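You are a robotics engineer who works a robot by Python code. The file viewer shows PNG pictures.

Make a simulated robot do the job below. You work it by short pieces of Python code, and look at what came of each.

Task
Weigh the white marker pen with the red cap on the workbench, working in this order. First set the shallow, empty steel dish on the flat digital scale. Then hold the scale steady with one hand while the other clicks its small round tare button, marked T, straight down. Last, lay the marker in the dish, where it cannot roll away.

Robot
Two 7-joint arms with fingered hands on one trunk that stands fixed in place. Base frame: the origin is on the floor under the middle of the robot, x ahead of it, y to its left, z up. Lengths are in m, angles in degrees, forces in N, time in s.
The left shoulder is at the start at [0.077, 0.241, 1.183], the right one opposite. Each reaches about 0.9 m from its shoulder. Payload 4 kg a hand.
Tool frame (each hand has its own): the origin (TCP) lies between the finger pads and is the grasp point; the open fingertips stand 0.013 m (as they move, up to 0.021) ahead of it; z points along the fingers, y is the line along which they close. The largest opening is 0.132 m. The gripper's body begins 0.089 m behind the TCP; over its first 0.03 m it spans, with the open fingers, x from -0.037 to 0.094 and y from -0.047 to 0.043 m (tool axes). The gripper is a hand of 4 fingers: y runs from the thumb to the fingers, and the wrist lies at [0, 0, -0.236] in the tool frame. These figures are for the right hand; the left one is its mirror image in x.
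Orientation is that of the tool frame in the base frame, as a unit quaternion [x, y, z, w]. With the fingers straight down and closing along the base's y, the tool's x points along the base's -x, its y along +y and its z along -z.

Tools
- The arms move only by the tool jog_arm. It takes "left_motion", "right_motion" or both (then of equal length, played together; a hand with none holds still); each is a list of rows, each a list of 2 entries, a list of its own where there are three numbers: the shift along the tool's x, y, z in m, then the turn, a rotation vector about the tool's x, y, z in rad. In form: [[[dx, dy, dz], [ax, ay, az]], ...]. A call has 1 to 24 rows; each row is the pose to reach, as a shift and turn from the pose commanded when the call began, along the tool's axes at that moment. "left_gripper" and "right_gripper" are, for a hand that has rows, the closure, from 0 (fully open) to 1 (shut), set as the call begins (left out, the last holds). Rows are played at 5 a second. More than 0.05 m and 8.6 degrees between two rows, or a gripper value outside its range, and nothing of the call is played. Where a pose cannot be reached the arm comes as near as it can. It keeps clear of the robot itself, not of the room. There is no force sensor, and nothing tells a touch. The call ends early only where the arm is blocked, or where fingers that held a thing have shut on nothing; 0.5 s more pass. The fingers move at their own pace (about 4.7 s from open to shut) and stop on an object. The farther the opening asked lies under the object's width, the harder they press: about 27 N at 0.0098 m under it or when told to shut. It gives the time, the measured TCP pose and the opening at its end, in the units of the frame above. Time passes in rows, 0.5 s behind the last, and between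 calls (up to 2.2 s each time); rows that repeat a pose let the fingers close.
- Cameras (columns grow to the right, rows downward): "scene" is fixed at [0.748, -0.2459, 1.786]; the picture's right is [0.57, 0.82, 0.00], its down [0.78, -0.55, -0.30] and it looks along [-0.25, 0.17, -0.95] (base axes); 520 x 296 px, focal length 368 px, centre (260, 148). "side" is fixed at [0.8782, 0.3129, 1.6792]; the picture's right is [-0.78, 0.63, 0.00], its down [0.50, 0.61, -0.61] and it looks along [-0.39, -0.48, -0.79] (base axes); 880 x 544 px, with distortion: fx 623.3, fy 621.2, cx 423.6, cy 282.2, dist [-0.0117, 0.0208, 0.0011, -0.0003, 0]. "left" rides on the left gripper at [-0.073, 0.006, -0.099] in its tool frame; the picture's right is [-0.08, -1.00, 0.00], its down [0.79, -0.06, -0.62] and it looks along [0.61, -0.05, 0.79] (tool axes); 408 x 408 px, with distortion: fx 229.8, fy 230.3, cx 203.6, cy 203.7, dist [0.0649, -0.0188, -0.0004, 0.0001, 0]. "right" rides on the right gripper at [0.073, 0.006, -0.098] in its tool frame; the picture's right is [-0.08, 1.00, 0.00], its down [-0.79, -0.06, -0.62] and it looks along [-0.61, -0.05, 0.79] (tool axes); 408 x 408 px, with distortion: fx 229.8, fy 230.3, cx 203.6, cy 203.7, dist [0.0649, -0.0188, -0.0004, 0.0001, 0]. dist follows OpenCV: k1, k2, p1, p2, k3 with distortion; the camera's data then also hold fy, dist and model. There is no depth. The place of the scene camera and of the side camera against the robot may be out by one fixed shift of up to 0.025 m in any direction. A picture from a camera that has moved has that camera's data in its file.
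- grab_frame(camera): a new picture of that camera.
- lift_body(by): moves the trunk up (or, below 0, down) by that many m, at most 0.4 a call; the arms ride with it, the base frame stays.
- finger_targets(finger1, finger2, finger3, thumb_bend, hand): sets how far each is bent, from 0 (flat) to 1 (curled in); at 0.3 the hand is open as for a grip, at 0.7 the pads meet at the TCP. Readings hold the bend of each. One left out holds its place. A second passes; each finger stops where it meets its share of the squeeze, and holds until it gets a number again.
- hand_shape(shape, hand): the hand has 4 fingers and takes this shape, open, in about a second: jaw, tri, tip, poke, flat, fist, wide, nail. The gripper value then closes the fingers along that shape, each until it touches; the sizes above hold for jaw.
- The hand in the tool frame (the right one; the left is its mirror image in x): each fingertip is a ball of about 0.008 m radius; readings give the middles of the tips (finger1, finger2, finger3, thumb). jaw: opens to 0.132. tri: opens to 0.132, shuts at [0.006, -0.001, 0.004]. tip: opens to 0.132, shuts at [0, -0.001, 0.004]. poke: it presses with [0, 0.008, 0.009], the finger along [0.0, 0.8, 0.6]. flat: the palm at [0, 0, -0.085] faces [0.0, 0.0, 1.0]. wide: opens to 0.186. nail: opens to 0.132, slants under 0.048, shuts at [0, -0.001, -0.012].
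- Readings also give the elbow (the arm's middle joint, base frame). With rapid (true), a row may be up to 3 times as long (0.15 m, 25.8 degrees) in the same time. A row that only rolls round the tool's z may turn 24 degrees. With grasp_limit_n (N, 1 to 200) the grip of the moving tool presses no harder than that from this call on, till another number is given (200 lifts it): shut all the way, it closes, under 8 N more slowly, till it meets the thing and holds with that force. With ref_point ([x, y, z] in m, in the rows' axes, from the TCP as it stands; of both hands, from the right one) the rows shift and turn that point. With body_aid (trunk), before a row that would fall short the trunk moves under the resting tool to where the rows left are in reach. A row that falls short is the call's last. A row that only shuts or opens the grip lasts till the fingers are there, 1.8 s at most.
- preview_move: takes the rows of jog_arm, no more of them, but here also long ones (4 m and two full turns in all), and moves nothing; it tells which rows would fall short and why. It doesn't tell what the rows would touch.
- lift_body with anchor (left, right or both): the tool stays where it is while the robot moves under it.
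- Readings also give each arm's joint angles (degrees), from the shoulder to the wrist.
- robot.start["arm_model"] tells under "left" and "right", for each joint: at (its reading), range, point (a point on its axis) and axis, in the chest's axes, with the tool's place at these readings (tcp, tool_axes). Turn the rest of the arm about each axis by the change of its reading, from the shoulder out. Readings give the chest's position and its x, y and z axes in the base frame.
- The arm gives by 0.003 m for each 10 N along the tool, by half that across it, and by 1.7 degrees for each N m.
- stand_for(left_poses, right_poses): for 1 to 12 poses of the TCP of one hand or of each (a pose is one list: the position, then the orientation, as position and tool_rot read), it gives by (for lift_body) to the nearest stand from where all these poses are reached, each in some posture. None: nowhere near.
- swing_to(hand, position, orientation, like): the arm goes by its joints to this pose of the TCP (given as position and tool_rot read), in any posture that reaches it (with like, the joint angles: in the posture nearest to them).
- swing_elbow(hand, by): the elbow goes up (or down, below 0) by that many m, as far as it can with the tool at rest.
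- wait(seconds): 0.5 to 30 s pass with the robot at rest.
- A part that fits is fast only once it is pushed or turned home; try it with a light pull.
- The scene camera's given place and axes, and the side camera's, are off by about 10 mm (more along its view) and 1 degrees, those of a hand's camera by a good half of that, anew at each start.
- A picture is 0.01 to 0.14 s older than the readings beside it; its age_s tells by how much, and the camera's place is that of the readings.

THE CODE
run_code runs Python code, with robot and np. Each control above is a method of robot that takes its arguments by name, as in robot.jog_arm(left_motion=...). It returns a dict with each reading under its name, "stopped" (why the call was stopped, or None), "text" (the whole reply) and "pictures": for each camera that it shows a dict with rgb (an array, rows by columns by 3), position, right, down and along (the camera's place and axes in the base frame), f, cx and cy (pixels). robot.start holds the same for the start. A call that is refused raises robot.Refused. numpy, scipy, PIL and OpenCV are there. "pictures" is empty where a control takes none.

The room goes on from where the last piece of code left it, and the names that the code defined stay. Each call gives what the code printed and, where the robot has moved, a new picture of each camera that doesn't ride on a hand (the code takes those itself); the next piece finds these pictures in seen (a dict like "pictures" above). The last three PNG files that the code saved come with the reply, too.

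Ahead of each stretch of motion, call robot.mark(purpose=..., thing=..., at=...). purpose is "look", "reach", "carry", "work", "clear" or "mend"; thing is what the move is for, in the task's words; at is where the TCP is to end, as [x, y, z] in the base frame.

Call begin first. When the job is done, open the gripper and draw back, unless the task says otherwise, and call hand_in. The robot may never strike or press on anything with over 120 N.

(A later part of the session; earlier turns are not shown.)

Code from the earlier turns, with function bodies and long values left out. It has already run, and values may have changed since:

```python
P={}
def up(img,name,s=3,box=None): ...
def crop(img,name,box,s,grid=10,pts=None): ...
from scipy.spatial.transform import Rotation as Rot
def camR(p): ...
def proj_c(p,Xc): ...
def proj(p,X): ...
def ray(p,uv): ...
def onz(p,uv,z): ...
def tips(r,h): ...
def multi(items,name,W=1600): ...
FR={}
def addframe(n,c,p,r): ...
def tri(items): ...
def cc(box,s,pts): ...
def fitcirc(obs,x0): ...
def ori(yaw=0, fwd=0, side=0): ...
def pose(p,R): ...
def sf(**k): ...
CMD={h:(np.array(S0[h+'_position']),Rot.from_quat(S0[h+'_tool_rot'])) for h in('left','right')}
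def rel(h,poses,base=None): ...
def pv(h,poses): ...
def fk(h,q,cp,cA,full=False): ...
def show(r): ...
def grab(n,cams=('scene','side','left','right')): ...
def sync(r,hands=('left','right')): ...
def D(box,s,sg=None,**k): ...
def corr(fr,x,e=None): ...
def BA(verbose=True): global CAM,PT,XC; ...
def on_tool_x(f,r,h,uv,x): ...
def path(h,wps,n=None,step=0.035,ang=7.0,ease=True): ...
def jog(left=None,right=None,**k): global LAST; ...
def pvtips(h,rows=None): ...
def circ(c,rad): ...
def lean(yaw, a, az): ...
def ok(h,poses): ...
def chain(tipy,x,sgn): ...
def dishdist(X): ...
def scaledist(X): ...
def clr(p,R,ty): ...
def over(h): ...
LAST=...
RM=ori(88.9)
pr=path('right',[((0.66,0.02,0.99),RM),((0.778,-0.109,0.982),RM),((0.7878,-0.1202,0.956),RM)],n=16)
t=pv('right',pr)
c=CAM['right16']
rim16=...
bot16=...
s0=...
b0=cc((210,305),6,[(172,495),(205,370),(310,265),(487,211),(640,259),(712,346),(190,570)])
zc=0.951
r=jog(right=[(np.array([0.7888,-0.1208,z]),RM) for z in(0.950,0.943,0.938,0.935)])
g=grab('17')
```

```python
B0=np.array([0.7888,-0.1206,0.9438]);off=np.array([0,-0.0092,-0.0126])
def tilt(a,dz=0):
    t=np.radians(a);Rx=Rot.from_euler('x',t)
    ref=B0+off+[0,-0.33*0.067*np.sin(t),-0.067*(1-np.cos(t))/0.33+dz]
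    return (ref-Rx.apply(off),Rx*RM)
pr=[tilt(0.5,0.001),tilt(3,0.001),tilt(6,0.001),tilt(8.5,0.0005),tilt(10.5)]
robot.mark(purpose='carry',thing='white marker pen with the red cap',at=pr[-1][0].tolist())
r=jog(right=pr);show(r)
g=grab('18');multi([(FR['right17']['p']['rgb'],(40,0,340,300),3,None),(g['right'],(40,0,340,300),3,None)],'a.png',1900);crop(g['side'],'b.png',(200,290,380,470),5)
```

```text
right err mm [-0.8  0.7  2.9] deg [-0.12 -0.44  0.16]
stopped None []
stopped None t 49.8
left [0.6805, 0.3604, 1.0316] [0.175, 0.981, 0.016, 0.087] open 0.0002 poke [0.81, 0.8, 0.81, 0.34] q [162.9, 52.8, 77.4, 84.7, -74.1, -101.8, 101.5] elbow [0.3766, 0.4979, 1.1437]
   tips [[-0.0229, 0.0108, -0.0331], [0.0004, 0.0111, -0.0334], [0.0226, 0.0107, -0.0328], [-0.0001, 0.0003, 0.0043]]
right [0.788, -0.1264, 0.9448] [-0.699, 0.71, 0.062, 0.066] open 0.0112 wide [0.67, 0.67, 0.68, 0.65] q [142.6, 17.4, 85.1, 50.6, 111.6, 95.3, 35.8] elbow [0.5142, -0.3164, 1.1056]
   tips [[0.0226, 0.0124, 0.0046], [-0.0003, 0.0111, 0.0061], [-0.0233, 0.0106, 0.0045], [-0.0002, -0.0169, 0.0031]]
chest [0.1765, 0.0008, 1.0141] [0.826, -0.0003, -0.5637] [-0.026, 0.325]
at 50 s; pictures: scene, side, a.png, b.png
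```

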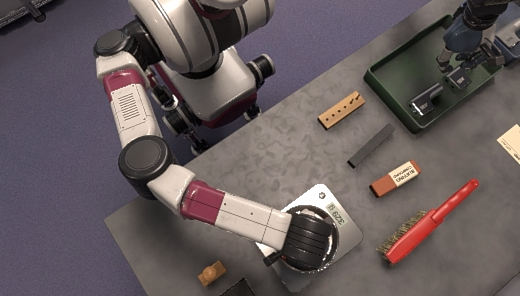

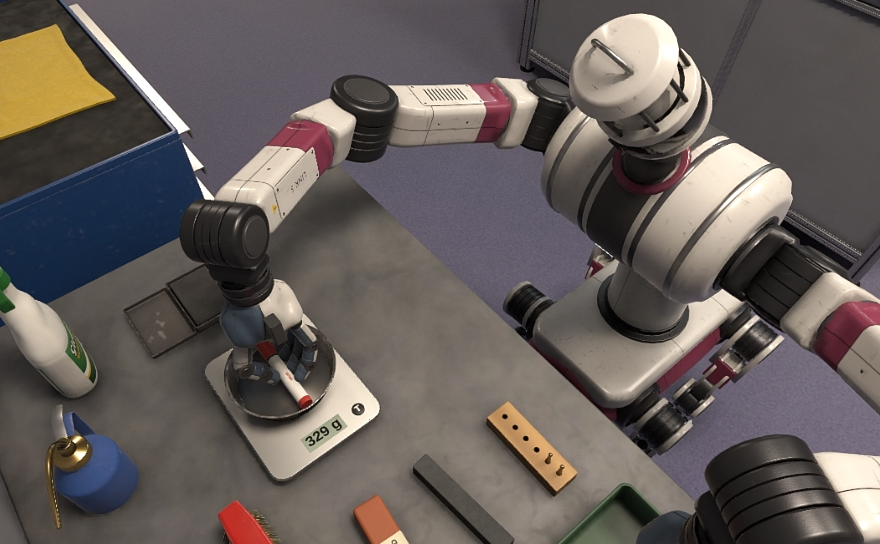

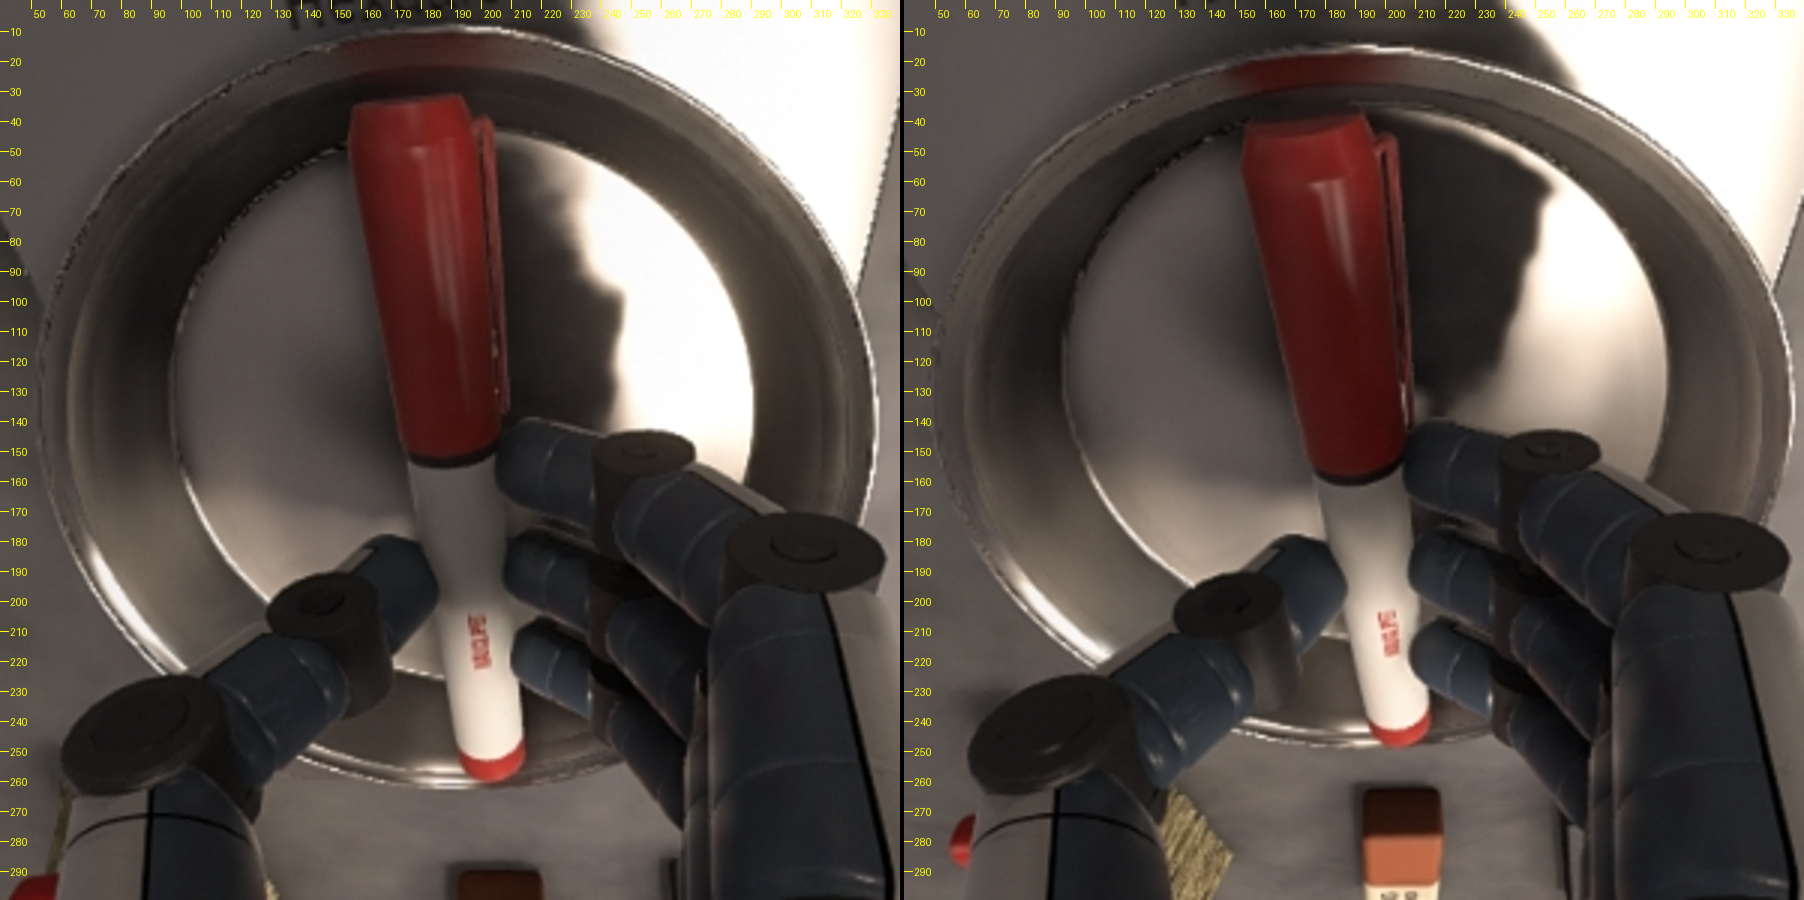

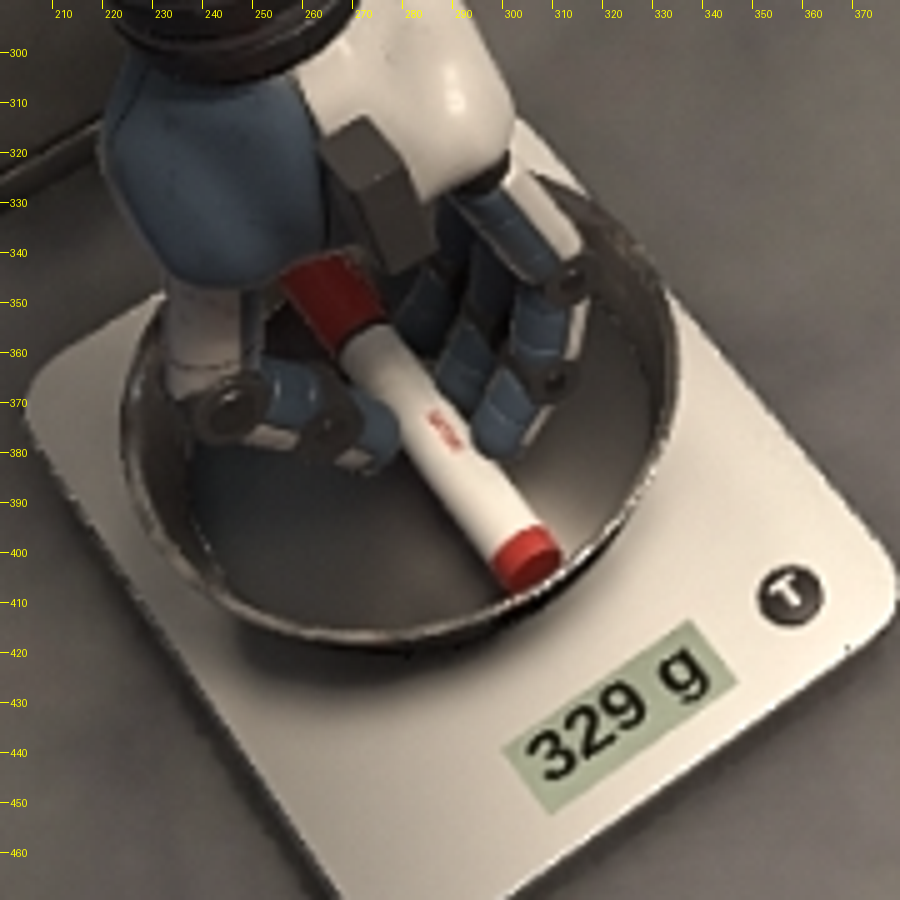

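```python
c=CAM['right18']
def R18(p): return cc((40,0),3,[(x-904,y) for x,y in p])
def S18(p): return cc((200,290),5,p)
tail=tri([(c,R18([(1398,724)])[0]),(CAM['side0'],S18([(536,570)])[0])]);jn=tri([(c,R18([(1357,463)])[0]),(CAM['side0'],S18([(364,342)])[0])])
print('tail',tail,'junction',jn)
def axis_pt(c,a,b,rad):
    d=ray(c,[a,b]);ang=np.arccos(d[0]@d[1]);m=d.sum(0);m/=np.linalg.norm(m);return c['position']+m*rad/np.sin(ang/2)
def redwidth(f,rows):
    im=FR[f]['p']['rgb'].astype(float);out=[]
    for y in rows:
        v=im[y,130:230];s=(v[:,0]-v[:,1])/(v[:,0]+v[:,1]+1)
        i=np.where(s>0.35)[0];out.append((130+i[0],130+i[-1]))
    return out
print('cap now',axis_pt(c,*R18([(1242,162),(1380,150)]),0.0087),'before',axis_pt(CAM['right17'],*cc((40,0),3,[(349,143),(472,133)]),0.0087),'hover',axis_pt(CAM['right16'],*cc((40,0),3,[(359,142),(481,132)]),0.0087))
rim18=R18([(1345,49),(1470,62),(1620,130),(1720,220),(1775,310),(1793,410),(1780,520),(1095,660),(1030,590),(975,490),(952,380),(1000,222),(1100,122),(1220,66),(1340,743)])
s18=S18([(125,430),(150,325),(545,178),(640,250),(676,350),(655,470),(570,580),(440,634),(330,635),(210,585),(145,510)])
print('rim',fitcirc({'right18':rim18,'side0':s18},[.79,-.13,.94,.074]))
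def gam(im,g_=0.55): return (255*(im/255.)**g_).astype(np.uint8)
multi([(gam(FR['right17']['p']['rgb']),(130,0,250,80),7,None),(gam(g['right']),(130,0,250,80),7,None),(gam(FR['right17']['p']['rgb']),(140,200,260,280),7,None),(gam(g['right']),(140,200,260,280),7,None)],'a.png',1700)
up(g['left'],'b.png',2)
```

```text
tail [ 0.79102617 -0.06516557  0.93829272] junction [ 0.7905161  -0.15177654  0.93997731]
cap now [ 0.79071836 -0.19609627  0.9367198 ] before [ 0.78948868 -0.19230105  0.9327182 ] hover [ 0.787697   -0.19173996  0.94577971]
rim (array([ 0.7888, -0.1321,  0.9402,  0.0738]), np.float64(0.001))
at 50 s; pictures: a.png, b.png
```

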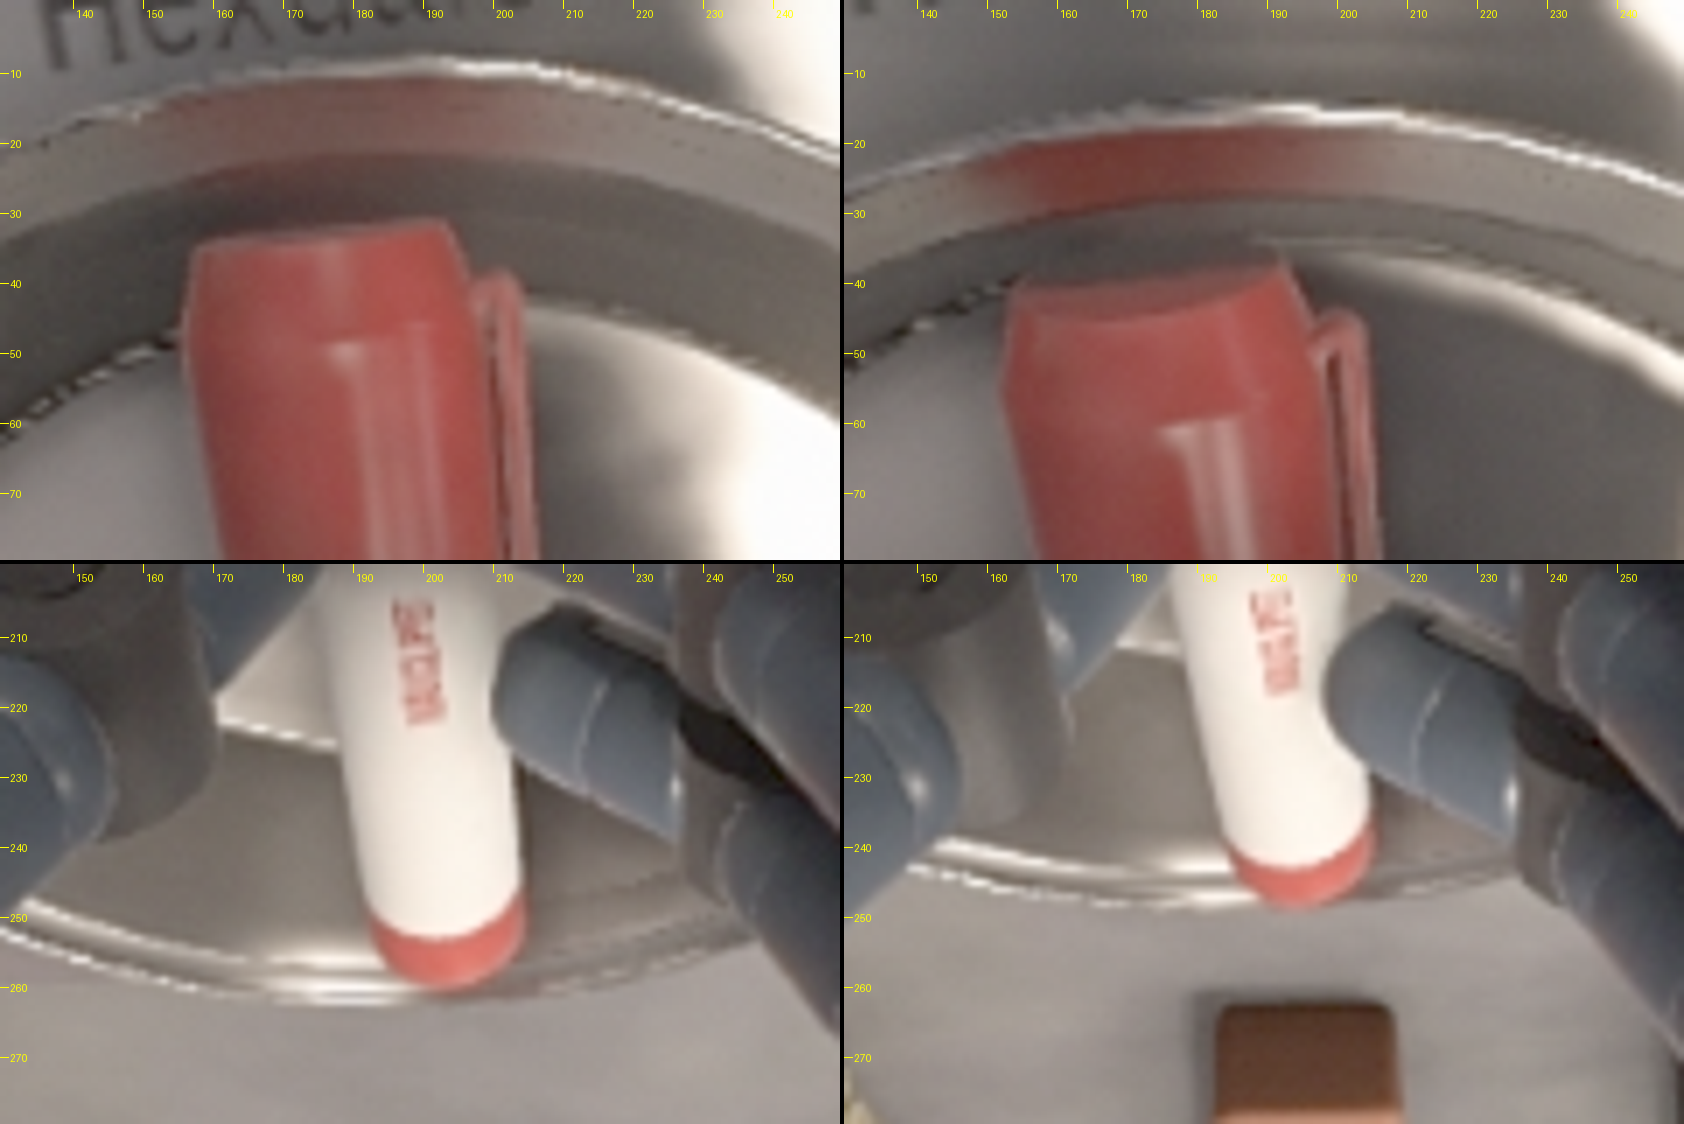

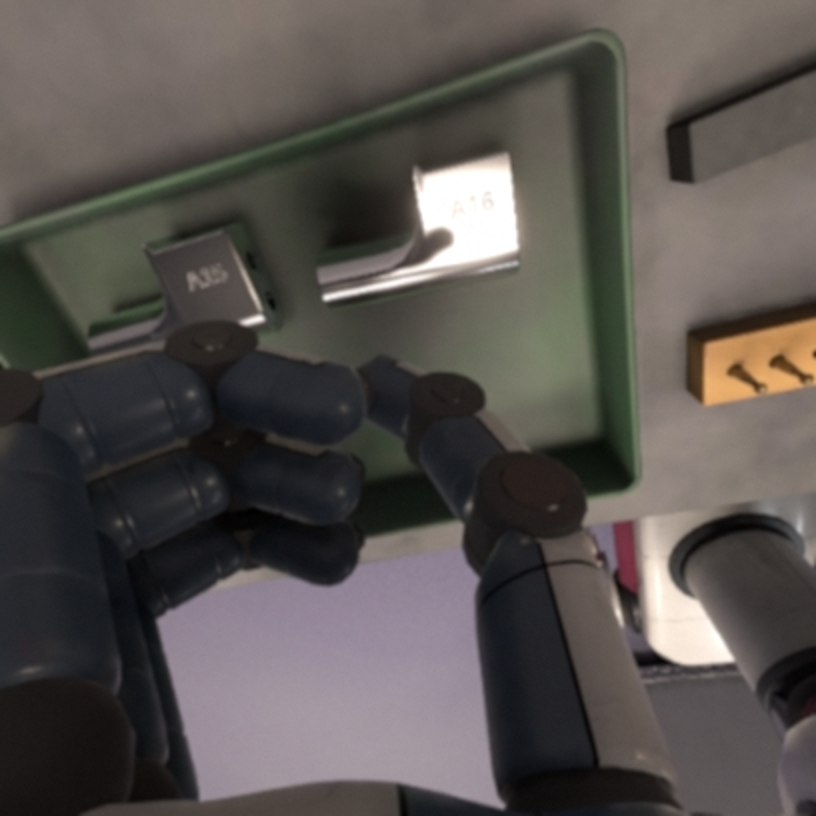

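```python
DC=np.array([0.7888,-0.1321])
pm=np.array(LAST['right_position']);Qm=Rot.from_quat(LAST['right_tool_rot'])
u=(jn-tail)/np.linalg.norm(jn-tail);el0=np.degrees(np.arcsin(u[2]))
tb_t=Qm.inv().apply(tail+[0,-0.0005,-0.0083]-pm)
def tailpose(rr,z,el,yaw):
    Rz=Rot.from_euler('z',yaw,degrees=True);Q=Rz*Rot.from_euler('x',-(el-el0),degrees=True)*CMD['right'][1]
    return (np.r_[DC,z]+Rz.apply([0,rr,0])-Q.apply(tb_t),Q)
pr=[tailpose(0.066,0.936,el0,0),tailpose(0.0655,0.940,2,1),tailpose(0.063,0.936,5,5),tailpose(0.060,0.927,9,9),tailpose(0.058,0.920,12.5,12)]
print(el0,[p.round(4) for p,_ in pr],CMD['right'][0])
robot.mark(purpose='mend',thing='white marker pen with the red cap',at=pr[-1][0].tolist())
r=jog(right=pr);show(r)
g=grab('19');crop(gam(g['right'],0.7),'a.png',(40,0,340,300),4);crop(g['side'],'b.png',(200,290,380,470),5)
```

```text
1.1142483076167242 [array([ 0.7857, -0.1269,  0.9507]), array([ 0.7856, -0.1272,  0.9556]), array([ 0.7854, -0.129 ,  0.9548]), array([ 0.7855, -0.1308,  0.9499]), array([ 0.7855, -0.1314,  0.9464])] [ 0.7888     -0.12707945  0.94186582]
right err mm [-0.1 -1.4 -0.7] deg [-0.19  0.16 -0.19]
stopped None []
stopped None t 51.3
left [0.6808, 0.36, 1.0317] [0.175, 0.981, 0.017, 0.087] open 0.0002 poke [0.81, 0.8, 0.81, 0.34] q [162.9, 52.8, 77.4, 84.7, -74.1, -101.8, 101.5] elbow [0.3766, 0.4979, 1.1437]
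   tips [[-0.0229, 0.0108, -0.0331], [0.0004, 0.0111, -0.0334], [0.0226, 0.0107, -0.0328], [-0.0001, 0.0003, 0.0043]]
right [0.7854, -0.1328, 0.9457] [0.77, -0.638, 0.006, 0.007] open 0.0107 wide [0.67, 0.67, 0.68, 0.65] q [144.6, 12.0, 81.3, 47.4, 106.6, 100.8, 24.5] elbow [0.5169, -0.2825, 1.1178]
   tips [[0.0226, 0.0124, 0.0046], [-0.0003, 0.0111, 0.0061], [-0.0233, 0.0106, 0.0045], [-0.0002, -0.0169, 0.0031]]
chest [0.1769, 0.0003, 1.014] [0.8256, 0.0, -0.5642] [-0.026, 0.325]
at 51 s; pictures: scene, side, a.png, b.png
```

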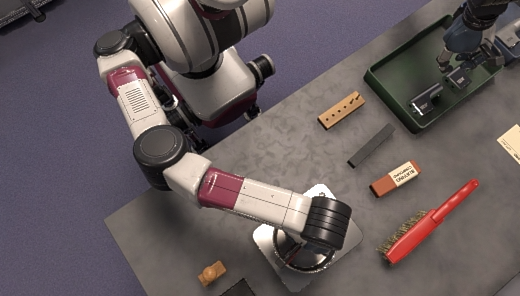

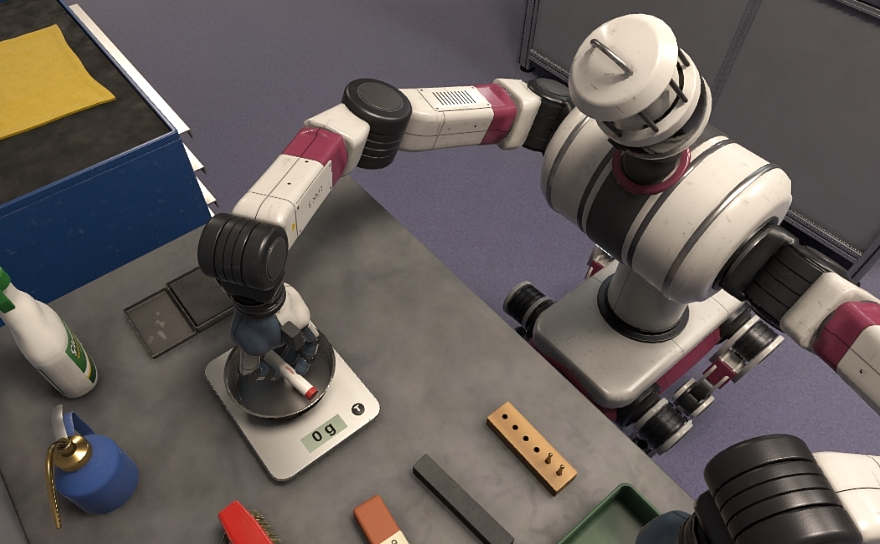

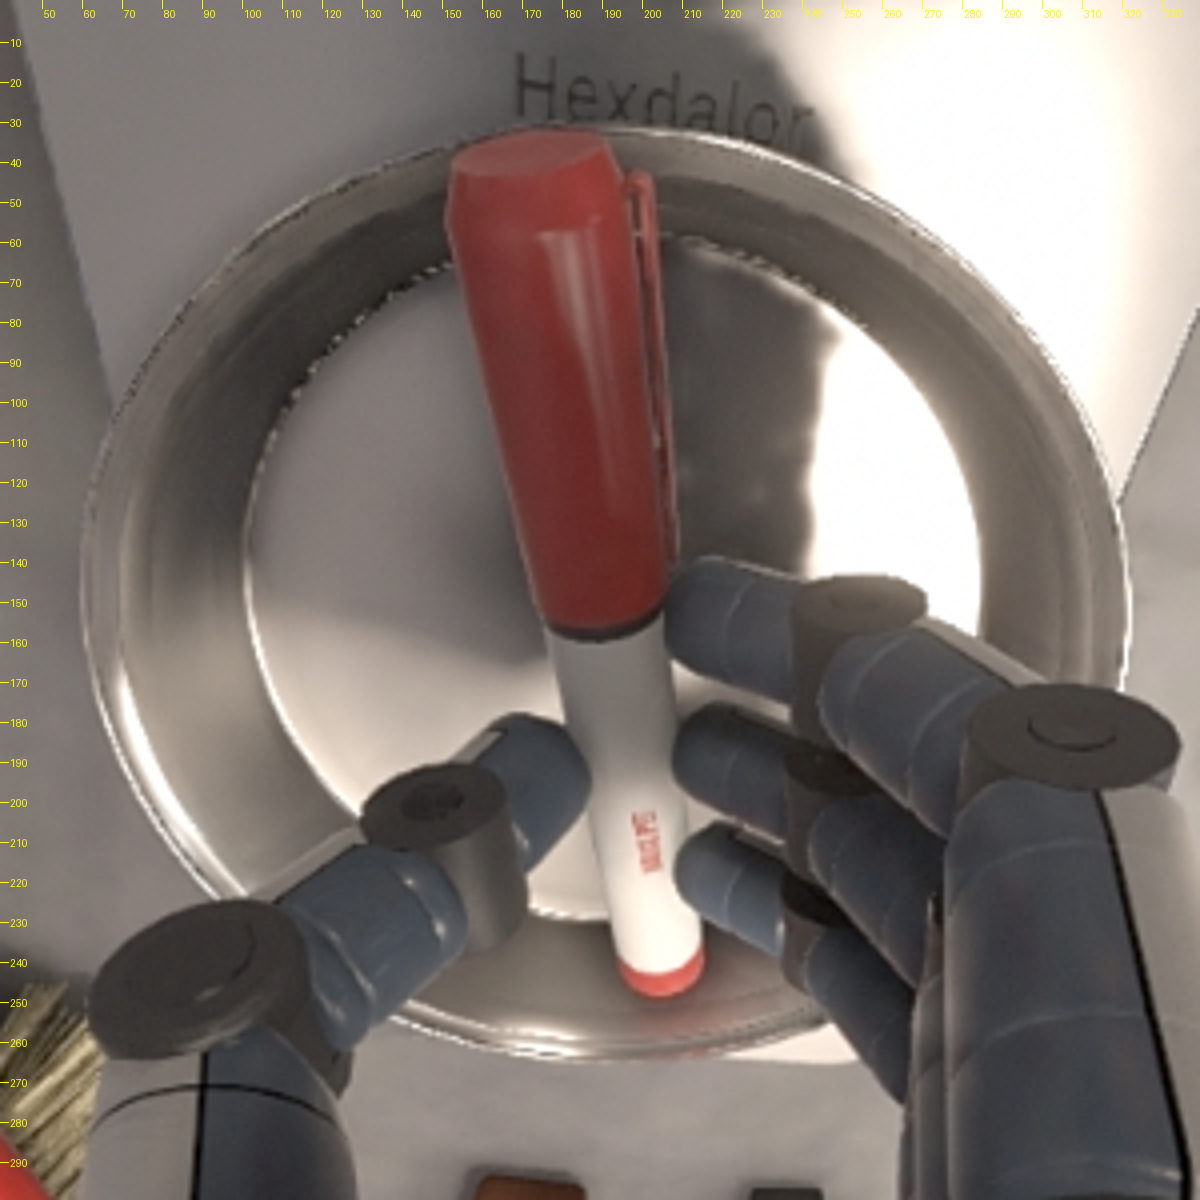

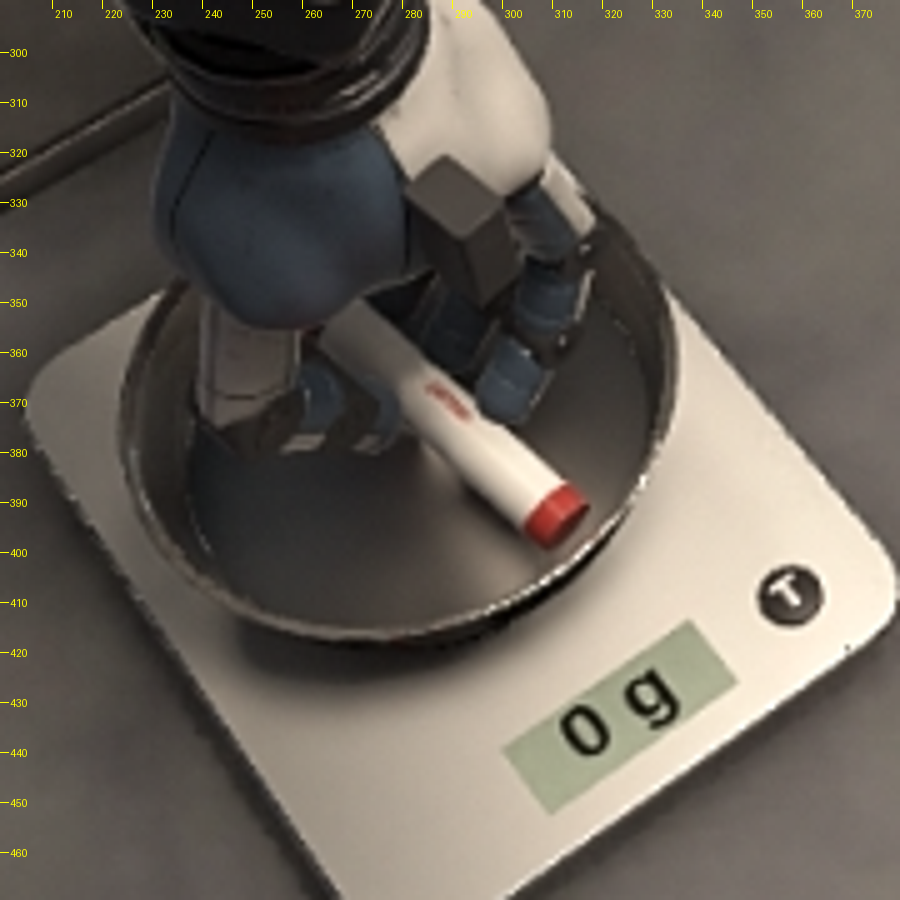

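```python
c=CAM['right19']
def R19(p): return cc((40,0),4,p)
tail=tri([(c,R19([(661,964)])[0]),(CAM['side0'],S18([(568,528)])[0])]);jn=tri([(c,R19([(603,612)])[0]),(CAM['side0'],S18([(333,317)])[0])])
u=(jn-tail)/np.linalg.norm(jn-tail)
d=ray(c,R19([(530,153)]))[0];o=c['position'];b=d@(o-tail);t=-b-np.sqrt(b*b-((o-tail)@(o-tail)-0.1343**2));cap=o+t*d
rim19=R19([(620,127),(750,148),(900,228),(1030,355),(1105,490),(1128,620),(700,1048),(540,1053),(400,1010),(215,880),(110,720),(85,570),(135,380),(260,228),(400,156)])
fc=fitcirc({'right19':rim19,'side0':s18},[.79,-.13,.94,.074]);print(fc);DC=fc[0][:2]
cap2=tail+u*0.1343
for n,X in(('tail',tail),('jn',jn),('cap',cap),('cap2',cap2),('cap3',onz(c,R19([(530,153)]),cap2[2])[0])): print(n,X.round(4),np.linalg.norm(X[:2]-DC).round(4))
uh=u[:2]/np.linalg.norm(u[:2]);print('tilt',np.degrees(np.arcsin(u[2])),'off-centre',np.cross(np.r_[uh,0],np.r_[DC-tail[:2],0])[2],uh)
```

```text
(array([ 0.7896, -0.1331,  0.9392,  0.0741]), np.float64(0.0013))
tail [ 0.7763 -0.0753  0.9283] 0.0594
jn [ 0.7939 -0.1587  0.948 ] 0.026
cap [ 0.8041 -0.2047  0.9507] 0.0731
cap2 [ 0.8034 -0.2033  0.9585] 0.0715
cap3 [ 0.8034 -0.205   0.9585] 0.0733
tilt 12.987517978814509 off-centre 0.0010618889538276007 [ 0.20729985 -0.97827745]
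at 51 s; pictures: none, as the robot has not moved
```

```python
p0,Q=CMD['right'];w=-np.r_[uh,0]
pr=[(p0+w*0.002+[0,0,-0.004],Q),(p0+w*0.0035+[0,0,-0.0068],Q)]
robot.mark(purpose='carry',thing='white marker pen with the red cap',at=pr[-1][0].tolist())
r=jog(right=pr);show(r)
g=grab('20');crop(gam(g['right'],0.7),'a.png',(40,0,340,300),4);crop(g['side'],'b.png',(200,290,380,470),5)
```

```text
right err mm [-0.4 -0.6  1.9] deg [-0.42  0.06 -0.35]
stopped None []
stopped None t 52.0
left [0.6807, 0.3599, 1.0318] [0.175, 0.981, 0.016, 0.086] open 0.0002 poke [0.81, 0.8, 0.81, 0.34] q [162.9, 52.8, 77.4, 84.7, -74.1, -101.8, 101.5] elbow [0.3766, 0.4979, 1.1437]
   tips [[-0.0229, 0.0108, -0.0331], [0.0004, 0.0111, -0.0334], [0.0226, 0.0107, -0.0328], [-0.0001, 0.0003, 0.0043]]
right [0.7844, -0.1286, 0.9415] [0.769, -0.639, 0.008, 0.008] open 0.0107 wide [0.67, 0.67, 0.68, 0.65] q [144.2, 12.3, 81.2, 48.7, 106.5, 100.1, 25.6] elbow [0.5152, -0.2891, 1.1153]
   tips [[0.0226, 0.0124, 0.0046], [-0.0003, 0.0111, 0.0061], [-0.0233, 0.0106, 0.0045], [-0.0002, -0.0169, 0.0031]]
chest [0.1776, 0.0012, 1.0144] [0.8258, 0.0, -0.564] [-0.026, 0.325]
at 52 s; pictures: scene, side, a.png, b.png
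```

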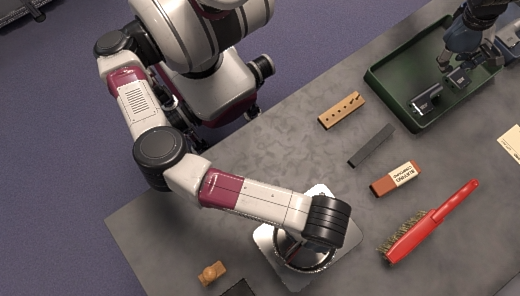

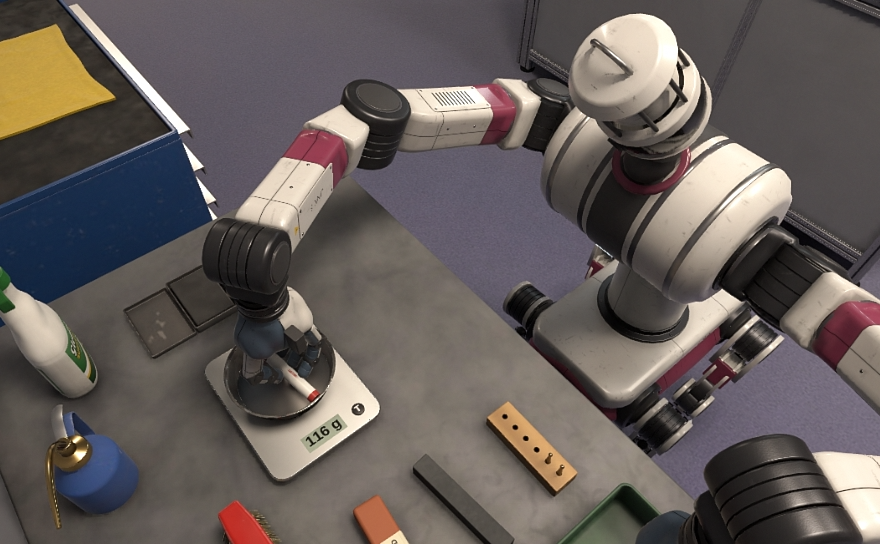

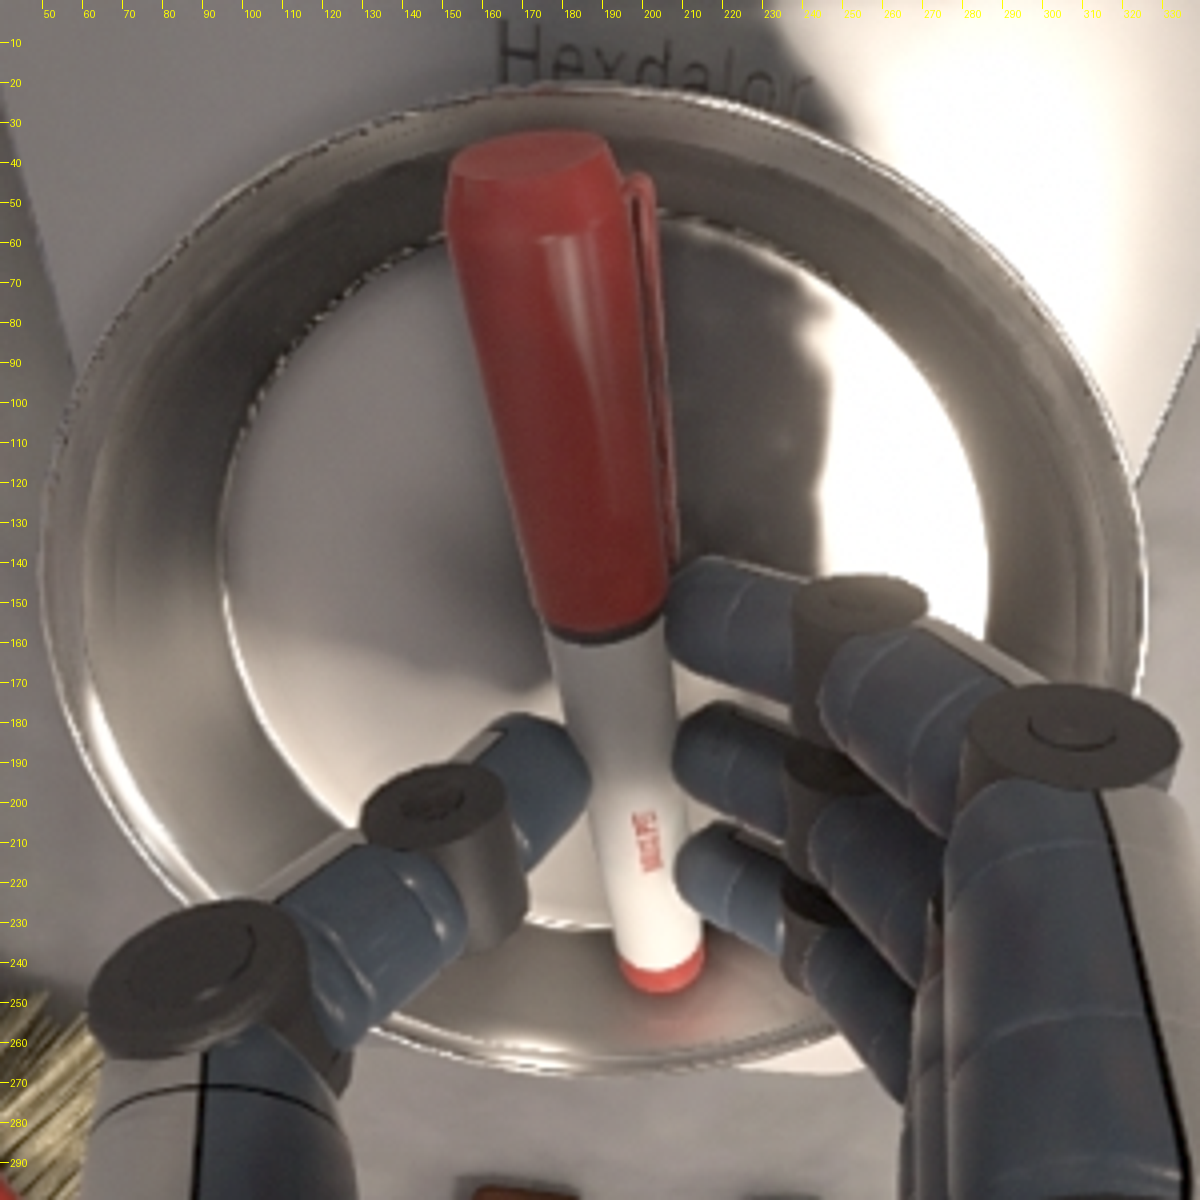

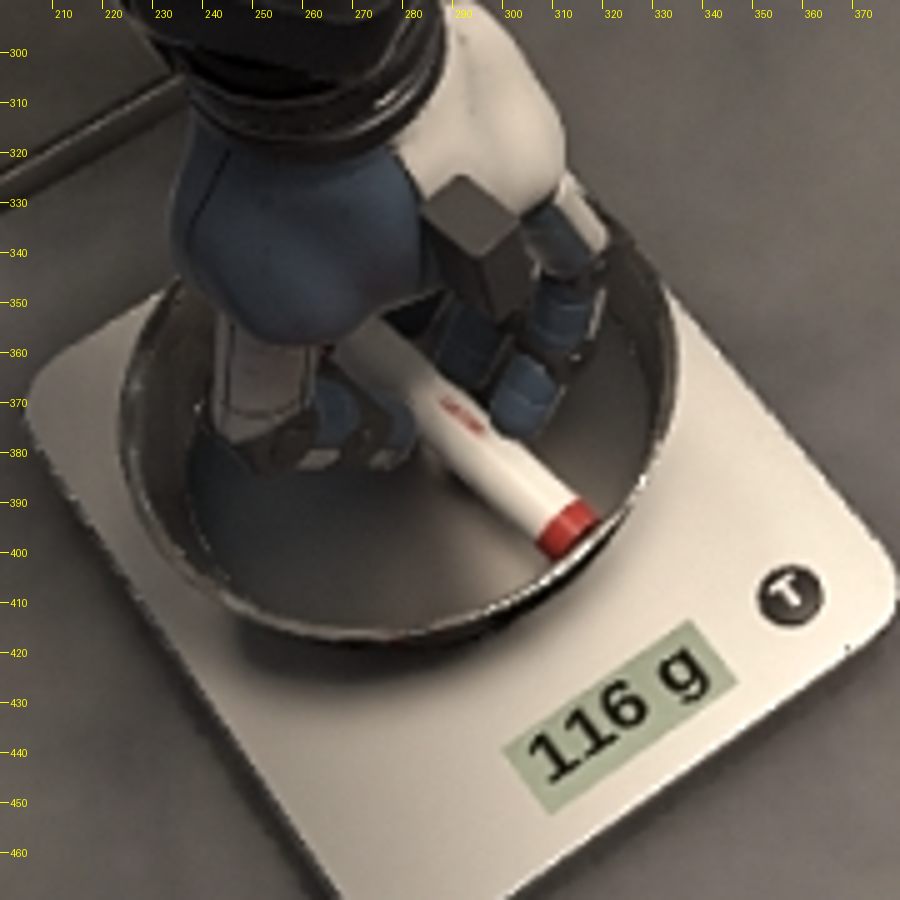

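```python
robot.mark(purpose='clear',thing='white marker pen with the red cap',at=[0.66,-0.26,1.06])
r=jog(right=[CMD['right']],right_gripper=0.79);show(r)
g=grab('21');crop(gam(g['right'],0.7),'a.png',(40,0,340,300),4);crop(g['side'],'b.png',(200,290,380,470),5)
```

```text
right err mm [-0.3 -0.3  0.3] deg [-0.19  0.16 -0.19]
stopped None []
stopped None t 53.3
left [0.6808, 0.36, 1.0316] [0.175, 0.981, 0.016, 0.086] open 0.0002 poke [0.81, 0.8, 0.81, 0.34] q [162.9, 52.8, 77.4, 84.7, -74.1, -101.8, 101.5] elbow [0.3766, 0.4979, 1.1437]
   tips [[-0.0229, 0.0108, -0.0331], [0.0004, 0.0111, -0.0334], [0.0226, 0.0107, -0.0328], [-0.0001, 0.0003, 0.0043]]
right [0.7845, -0.1283, 0.9399] [0.77, -0.638, 0.006, 0.007] open 0.0378 wide [0.58, 0.58, 0.58, 0.59] q [144.2, 12.3, 81.2, 48.8, 106.5, 100.0, 25.6] elbow [0.5181, -0.2832, 1.1139]
   tips [[0.0234, 0.0269, 0.0046], [-0.0004, 0.028, 0.0047], [-0.023, 0.0272, 0.0048], [0.0001, -0.0293, 0.0033]]
chest [0.1777, 0.0013, 1.0143] [0.8256, 0.0, -0.5642] [-0.026, 0.325]
at 53 s; pictures: scene, side, a.png, b.png
```

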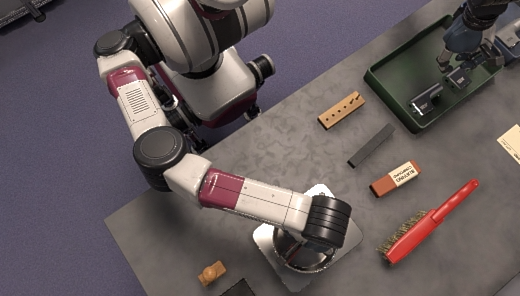

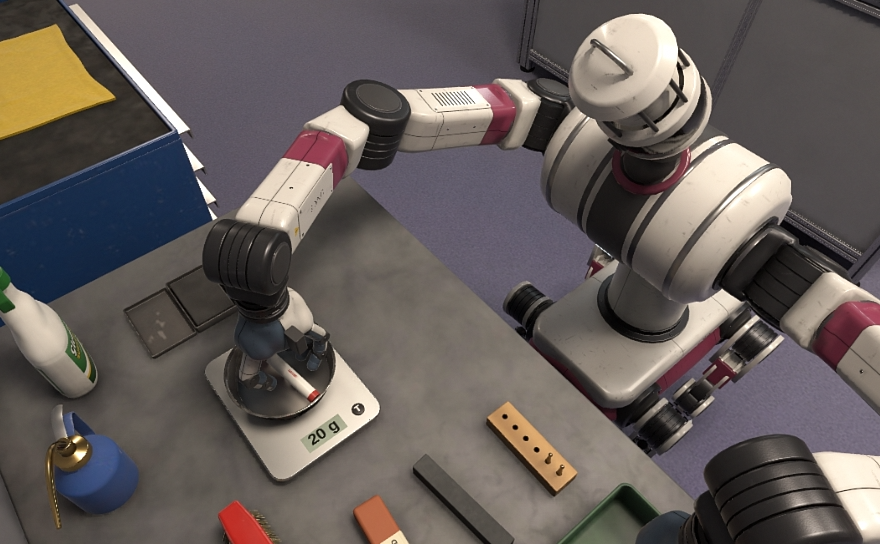

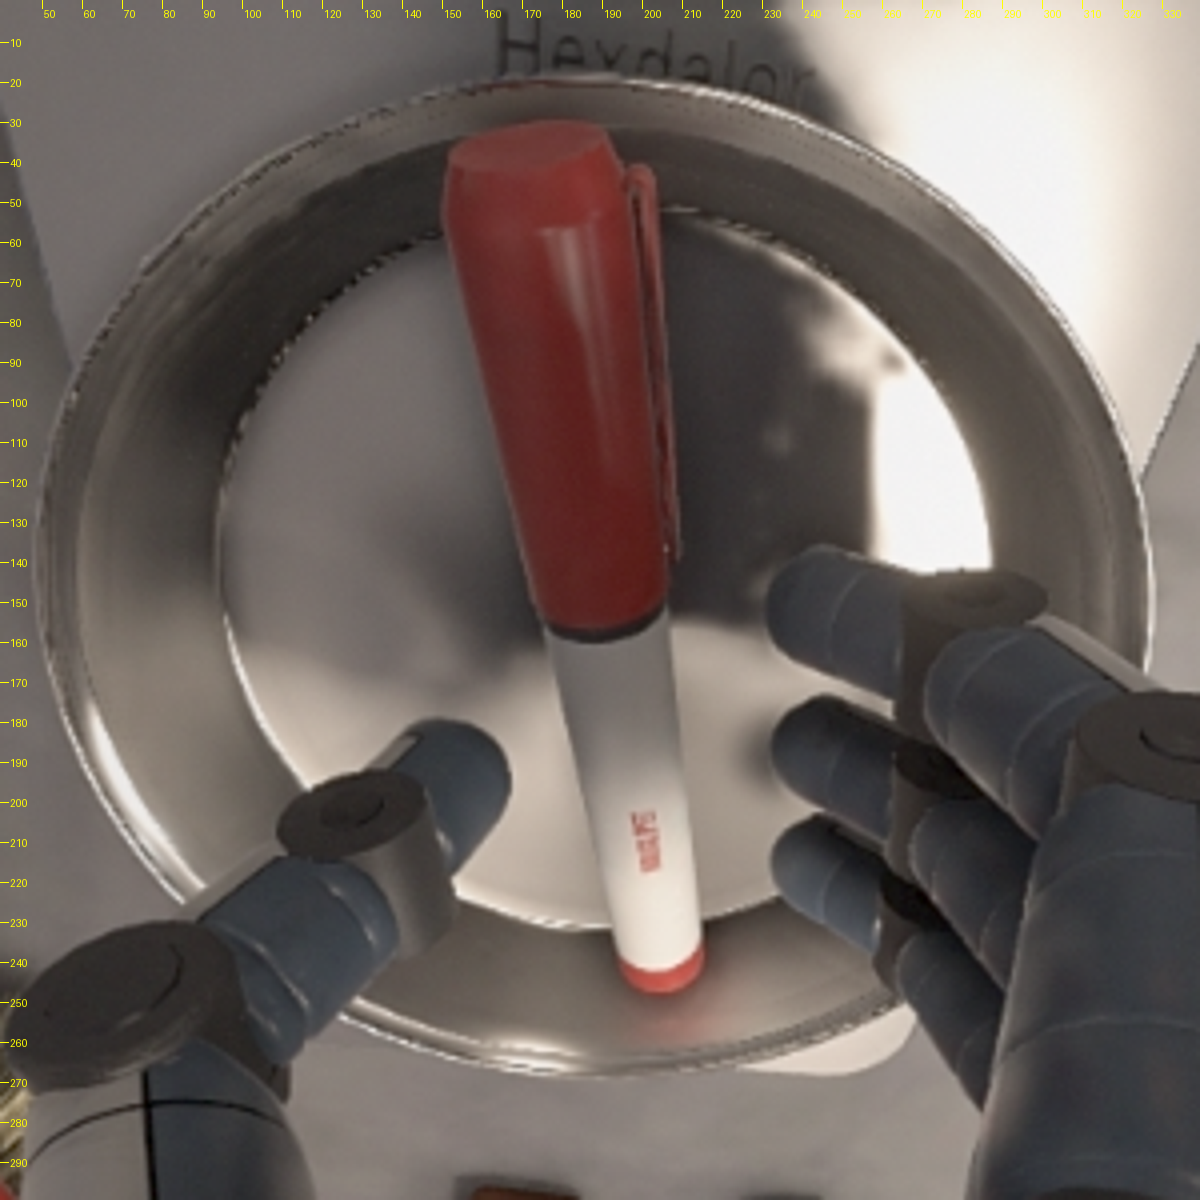

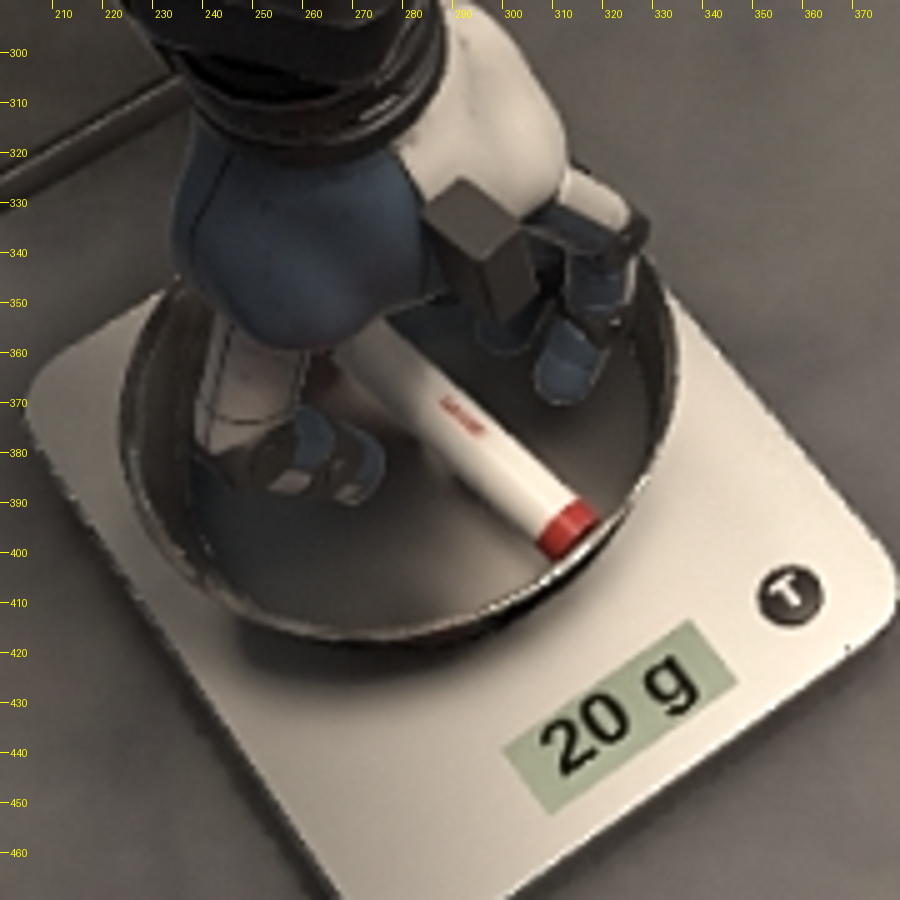

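```python
p0,Q=CMD['right']
pr=path('right',[(p0+[-0.002,-0.002,0.05],Q),((0.64,-0.29,1.03),ori(90,8,0))],n=12)
t=pv('right',pr);print(t)
if t.startswith('every'):
    robot.mark(purpose='clear',thing='white marker pen with the red cap',at=[0.64,-0.29,1.03])
    r=jog(right=pr,right_gripper=0.35)
    robot.mark(purpose='clear',thing='tare button',at=[0.68,0.36,1.03])
    r=robot.hand_shape(shape='jaw',hand='left');LAST=r;show(r)
    g=grab('22');crop(g['side'],'a.png',(200,290,390,490),6);crop(g['scene'],'b.png',(250,180,370,296),9)
    df=[np.clip(np.abs(g[c].astype(int)-P[c]['rgb'])*3,0,255).astype(np.uint8) for c in('side','scene')]
    multi([(df[0],(0,0,880,544),1,None),(df[1],(0,0,520,296),2,None)],'c.png',1100)
```

```text
every row is in reach
right fingertips at the last pose, as now bent (base frame): [[0.614, -0.313, 1.021], [0.613, -0.29, 1.021], [0.614, -0.267, 1.021], [0.669, -0.29, 1.03]]
right err mm [0.9 0.8 1. ] deg [ 0.01 -0.11 -0.08]
stopped None []
stopped None t 57.2
left [0.6808, 0.3601, 1.0315] [0.175, 0.981, 0.016, 0.086] open 0.1305 jaw [0.32, 0.32, 0.32, 0.3] q [163.1, 52.8, 77.5, 84.7, -74.0, -101.9, 101.5] elbow [0.3767, 0.4963, 1.1423]
   tips [[-0.0228, 0.0696, 0.0058], [0.0004, 0.0701, 0.006], [0.0235, 0.0707, 0.0059], [-0.0005, -0.0714, 0.0053]]
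right [0.641, -0.2894, 1.0305] [-0.705, 0.706, -0.05, 0.05] open 0.1205 wide [0.34, 0.34, 0.34, 0.34] q [160.3, 50.8, 85.1, 95.0, 109.1, 104.9, 46.1] elbow [0.3901, -0.4838, 1.1421]
   tips [[0.0232, 0.0681, 0.0053], [0.0003, 0.0679, 0.005], [-0.0227, 0.0679, 0.0043], [-0.0005, -0.0702, 0.0039]]
chest [0.1775, 0.0, 1.0132] [0.8241, 0.0, -0.5665] [-0.026, 0.325]
at 57 s; pictures: scene, side, a.png, b.png, c.png
```

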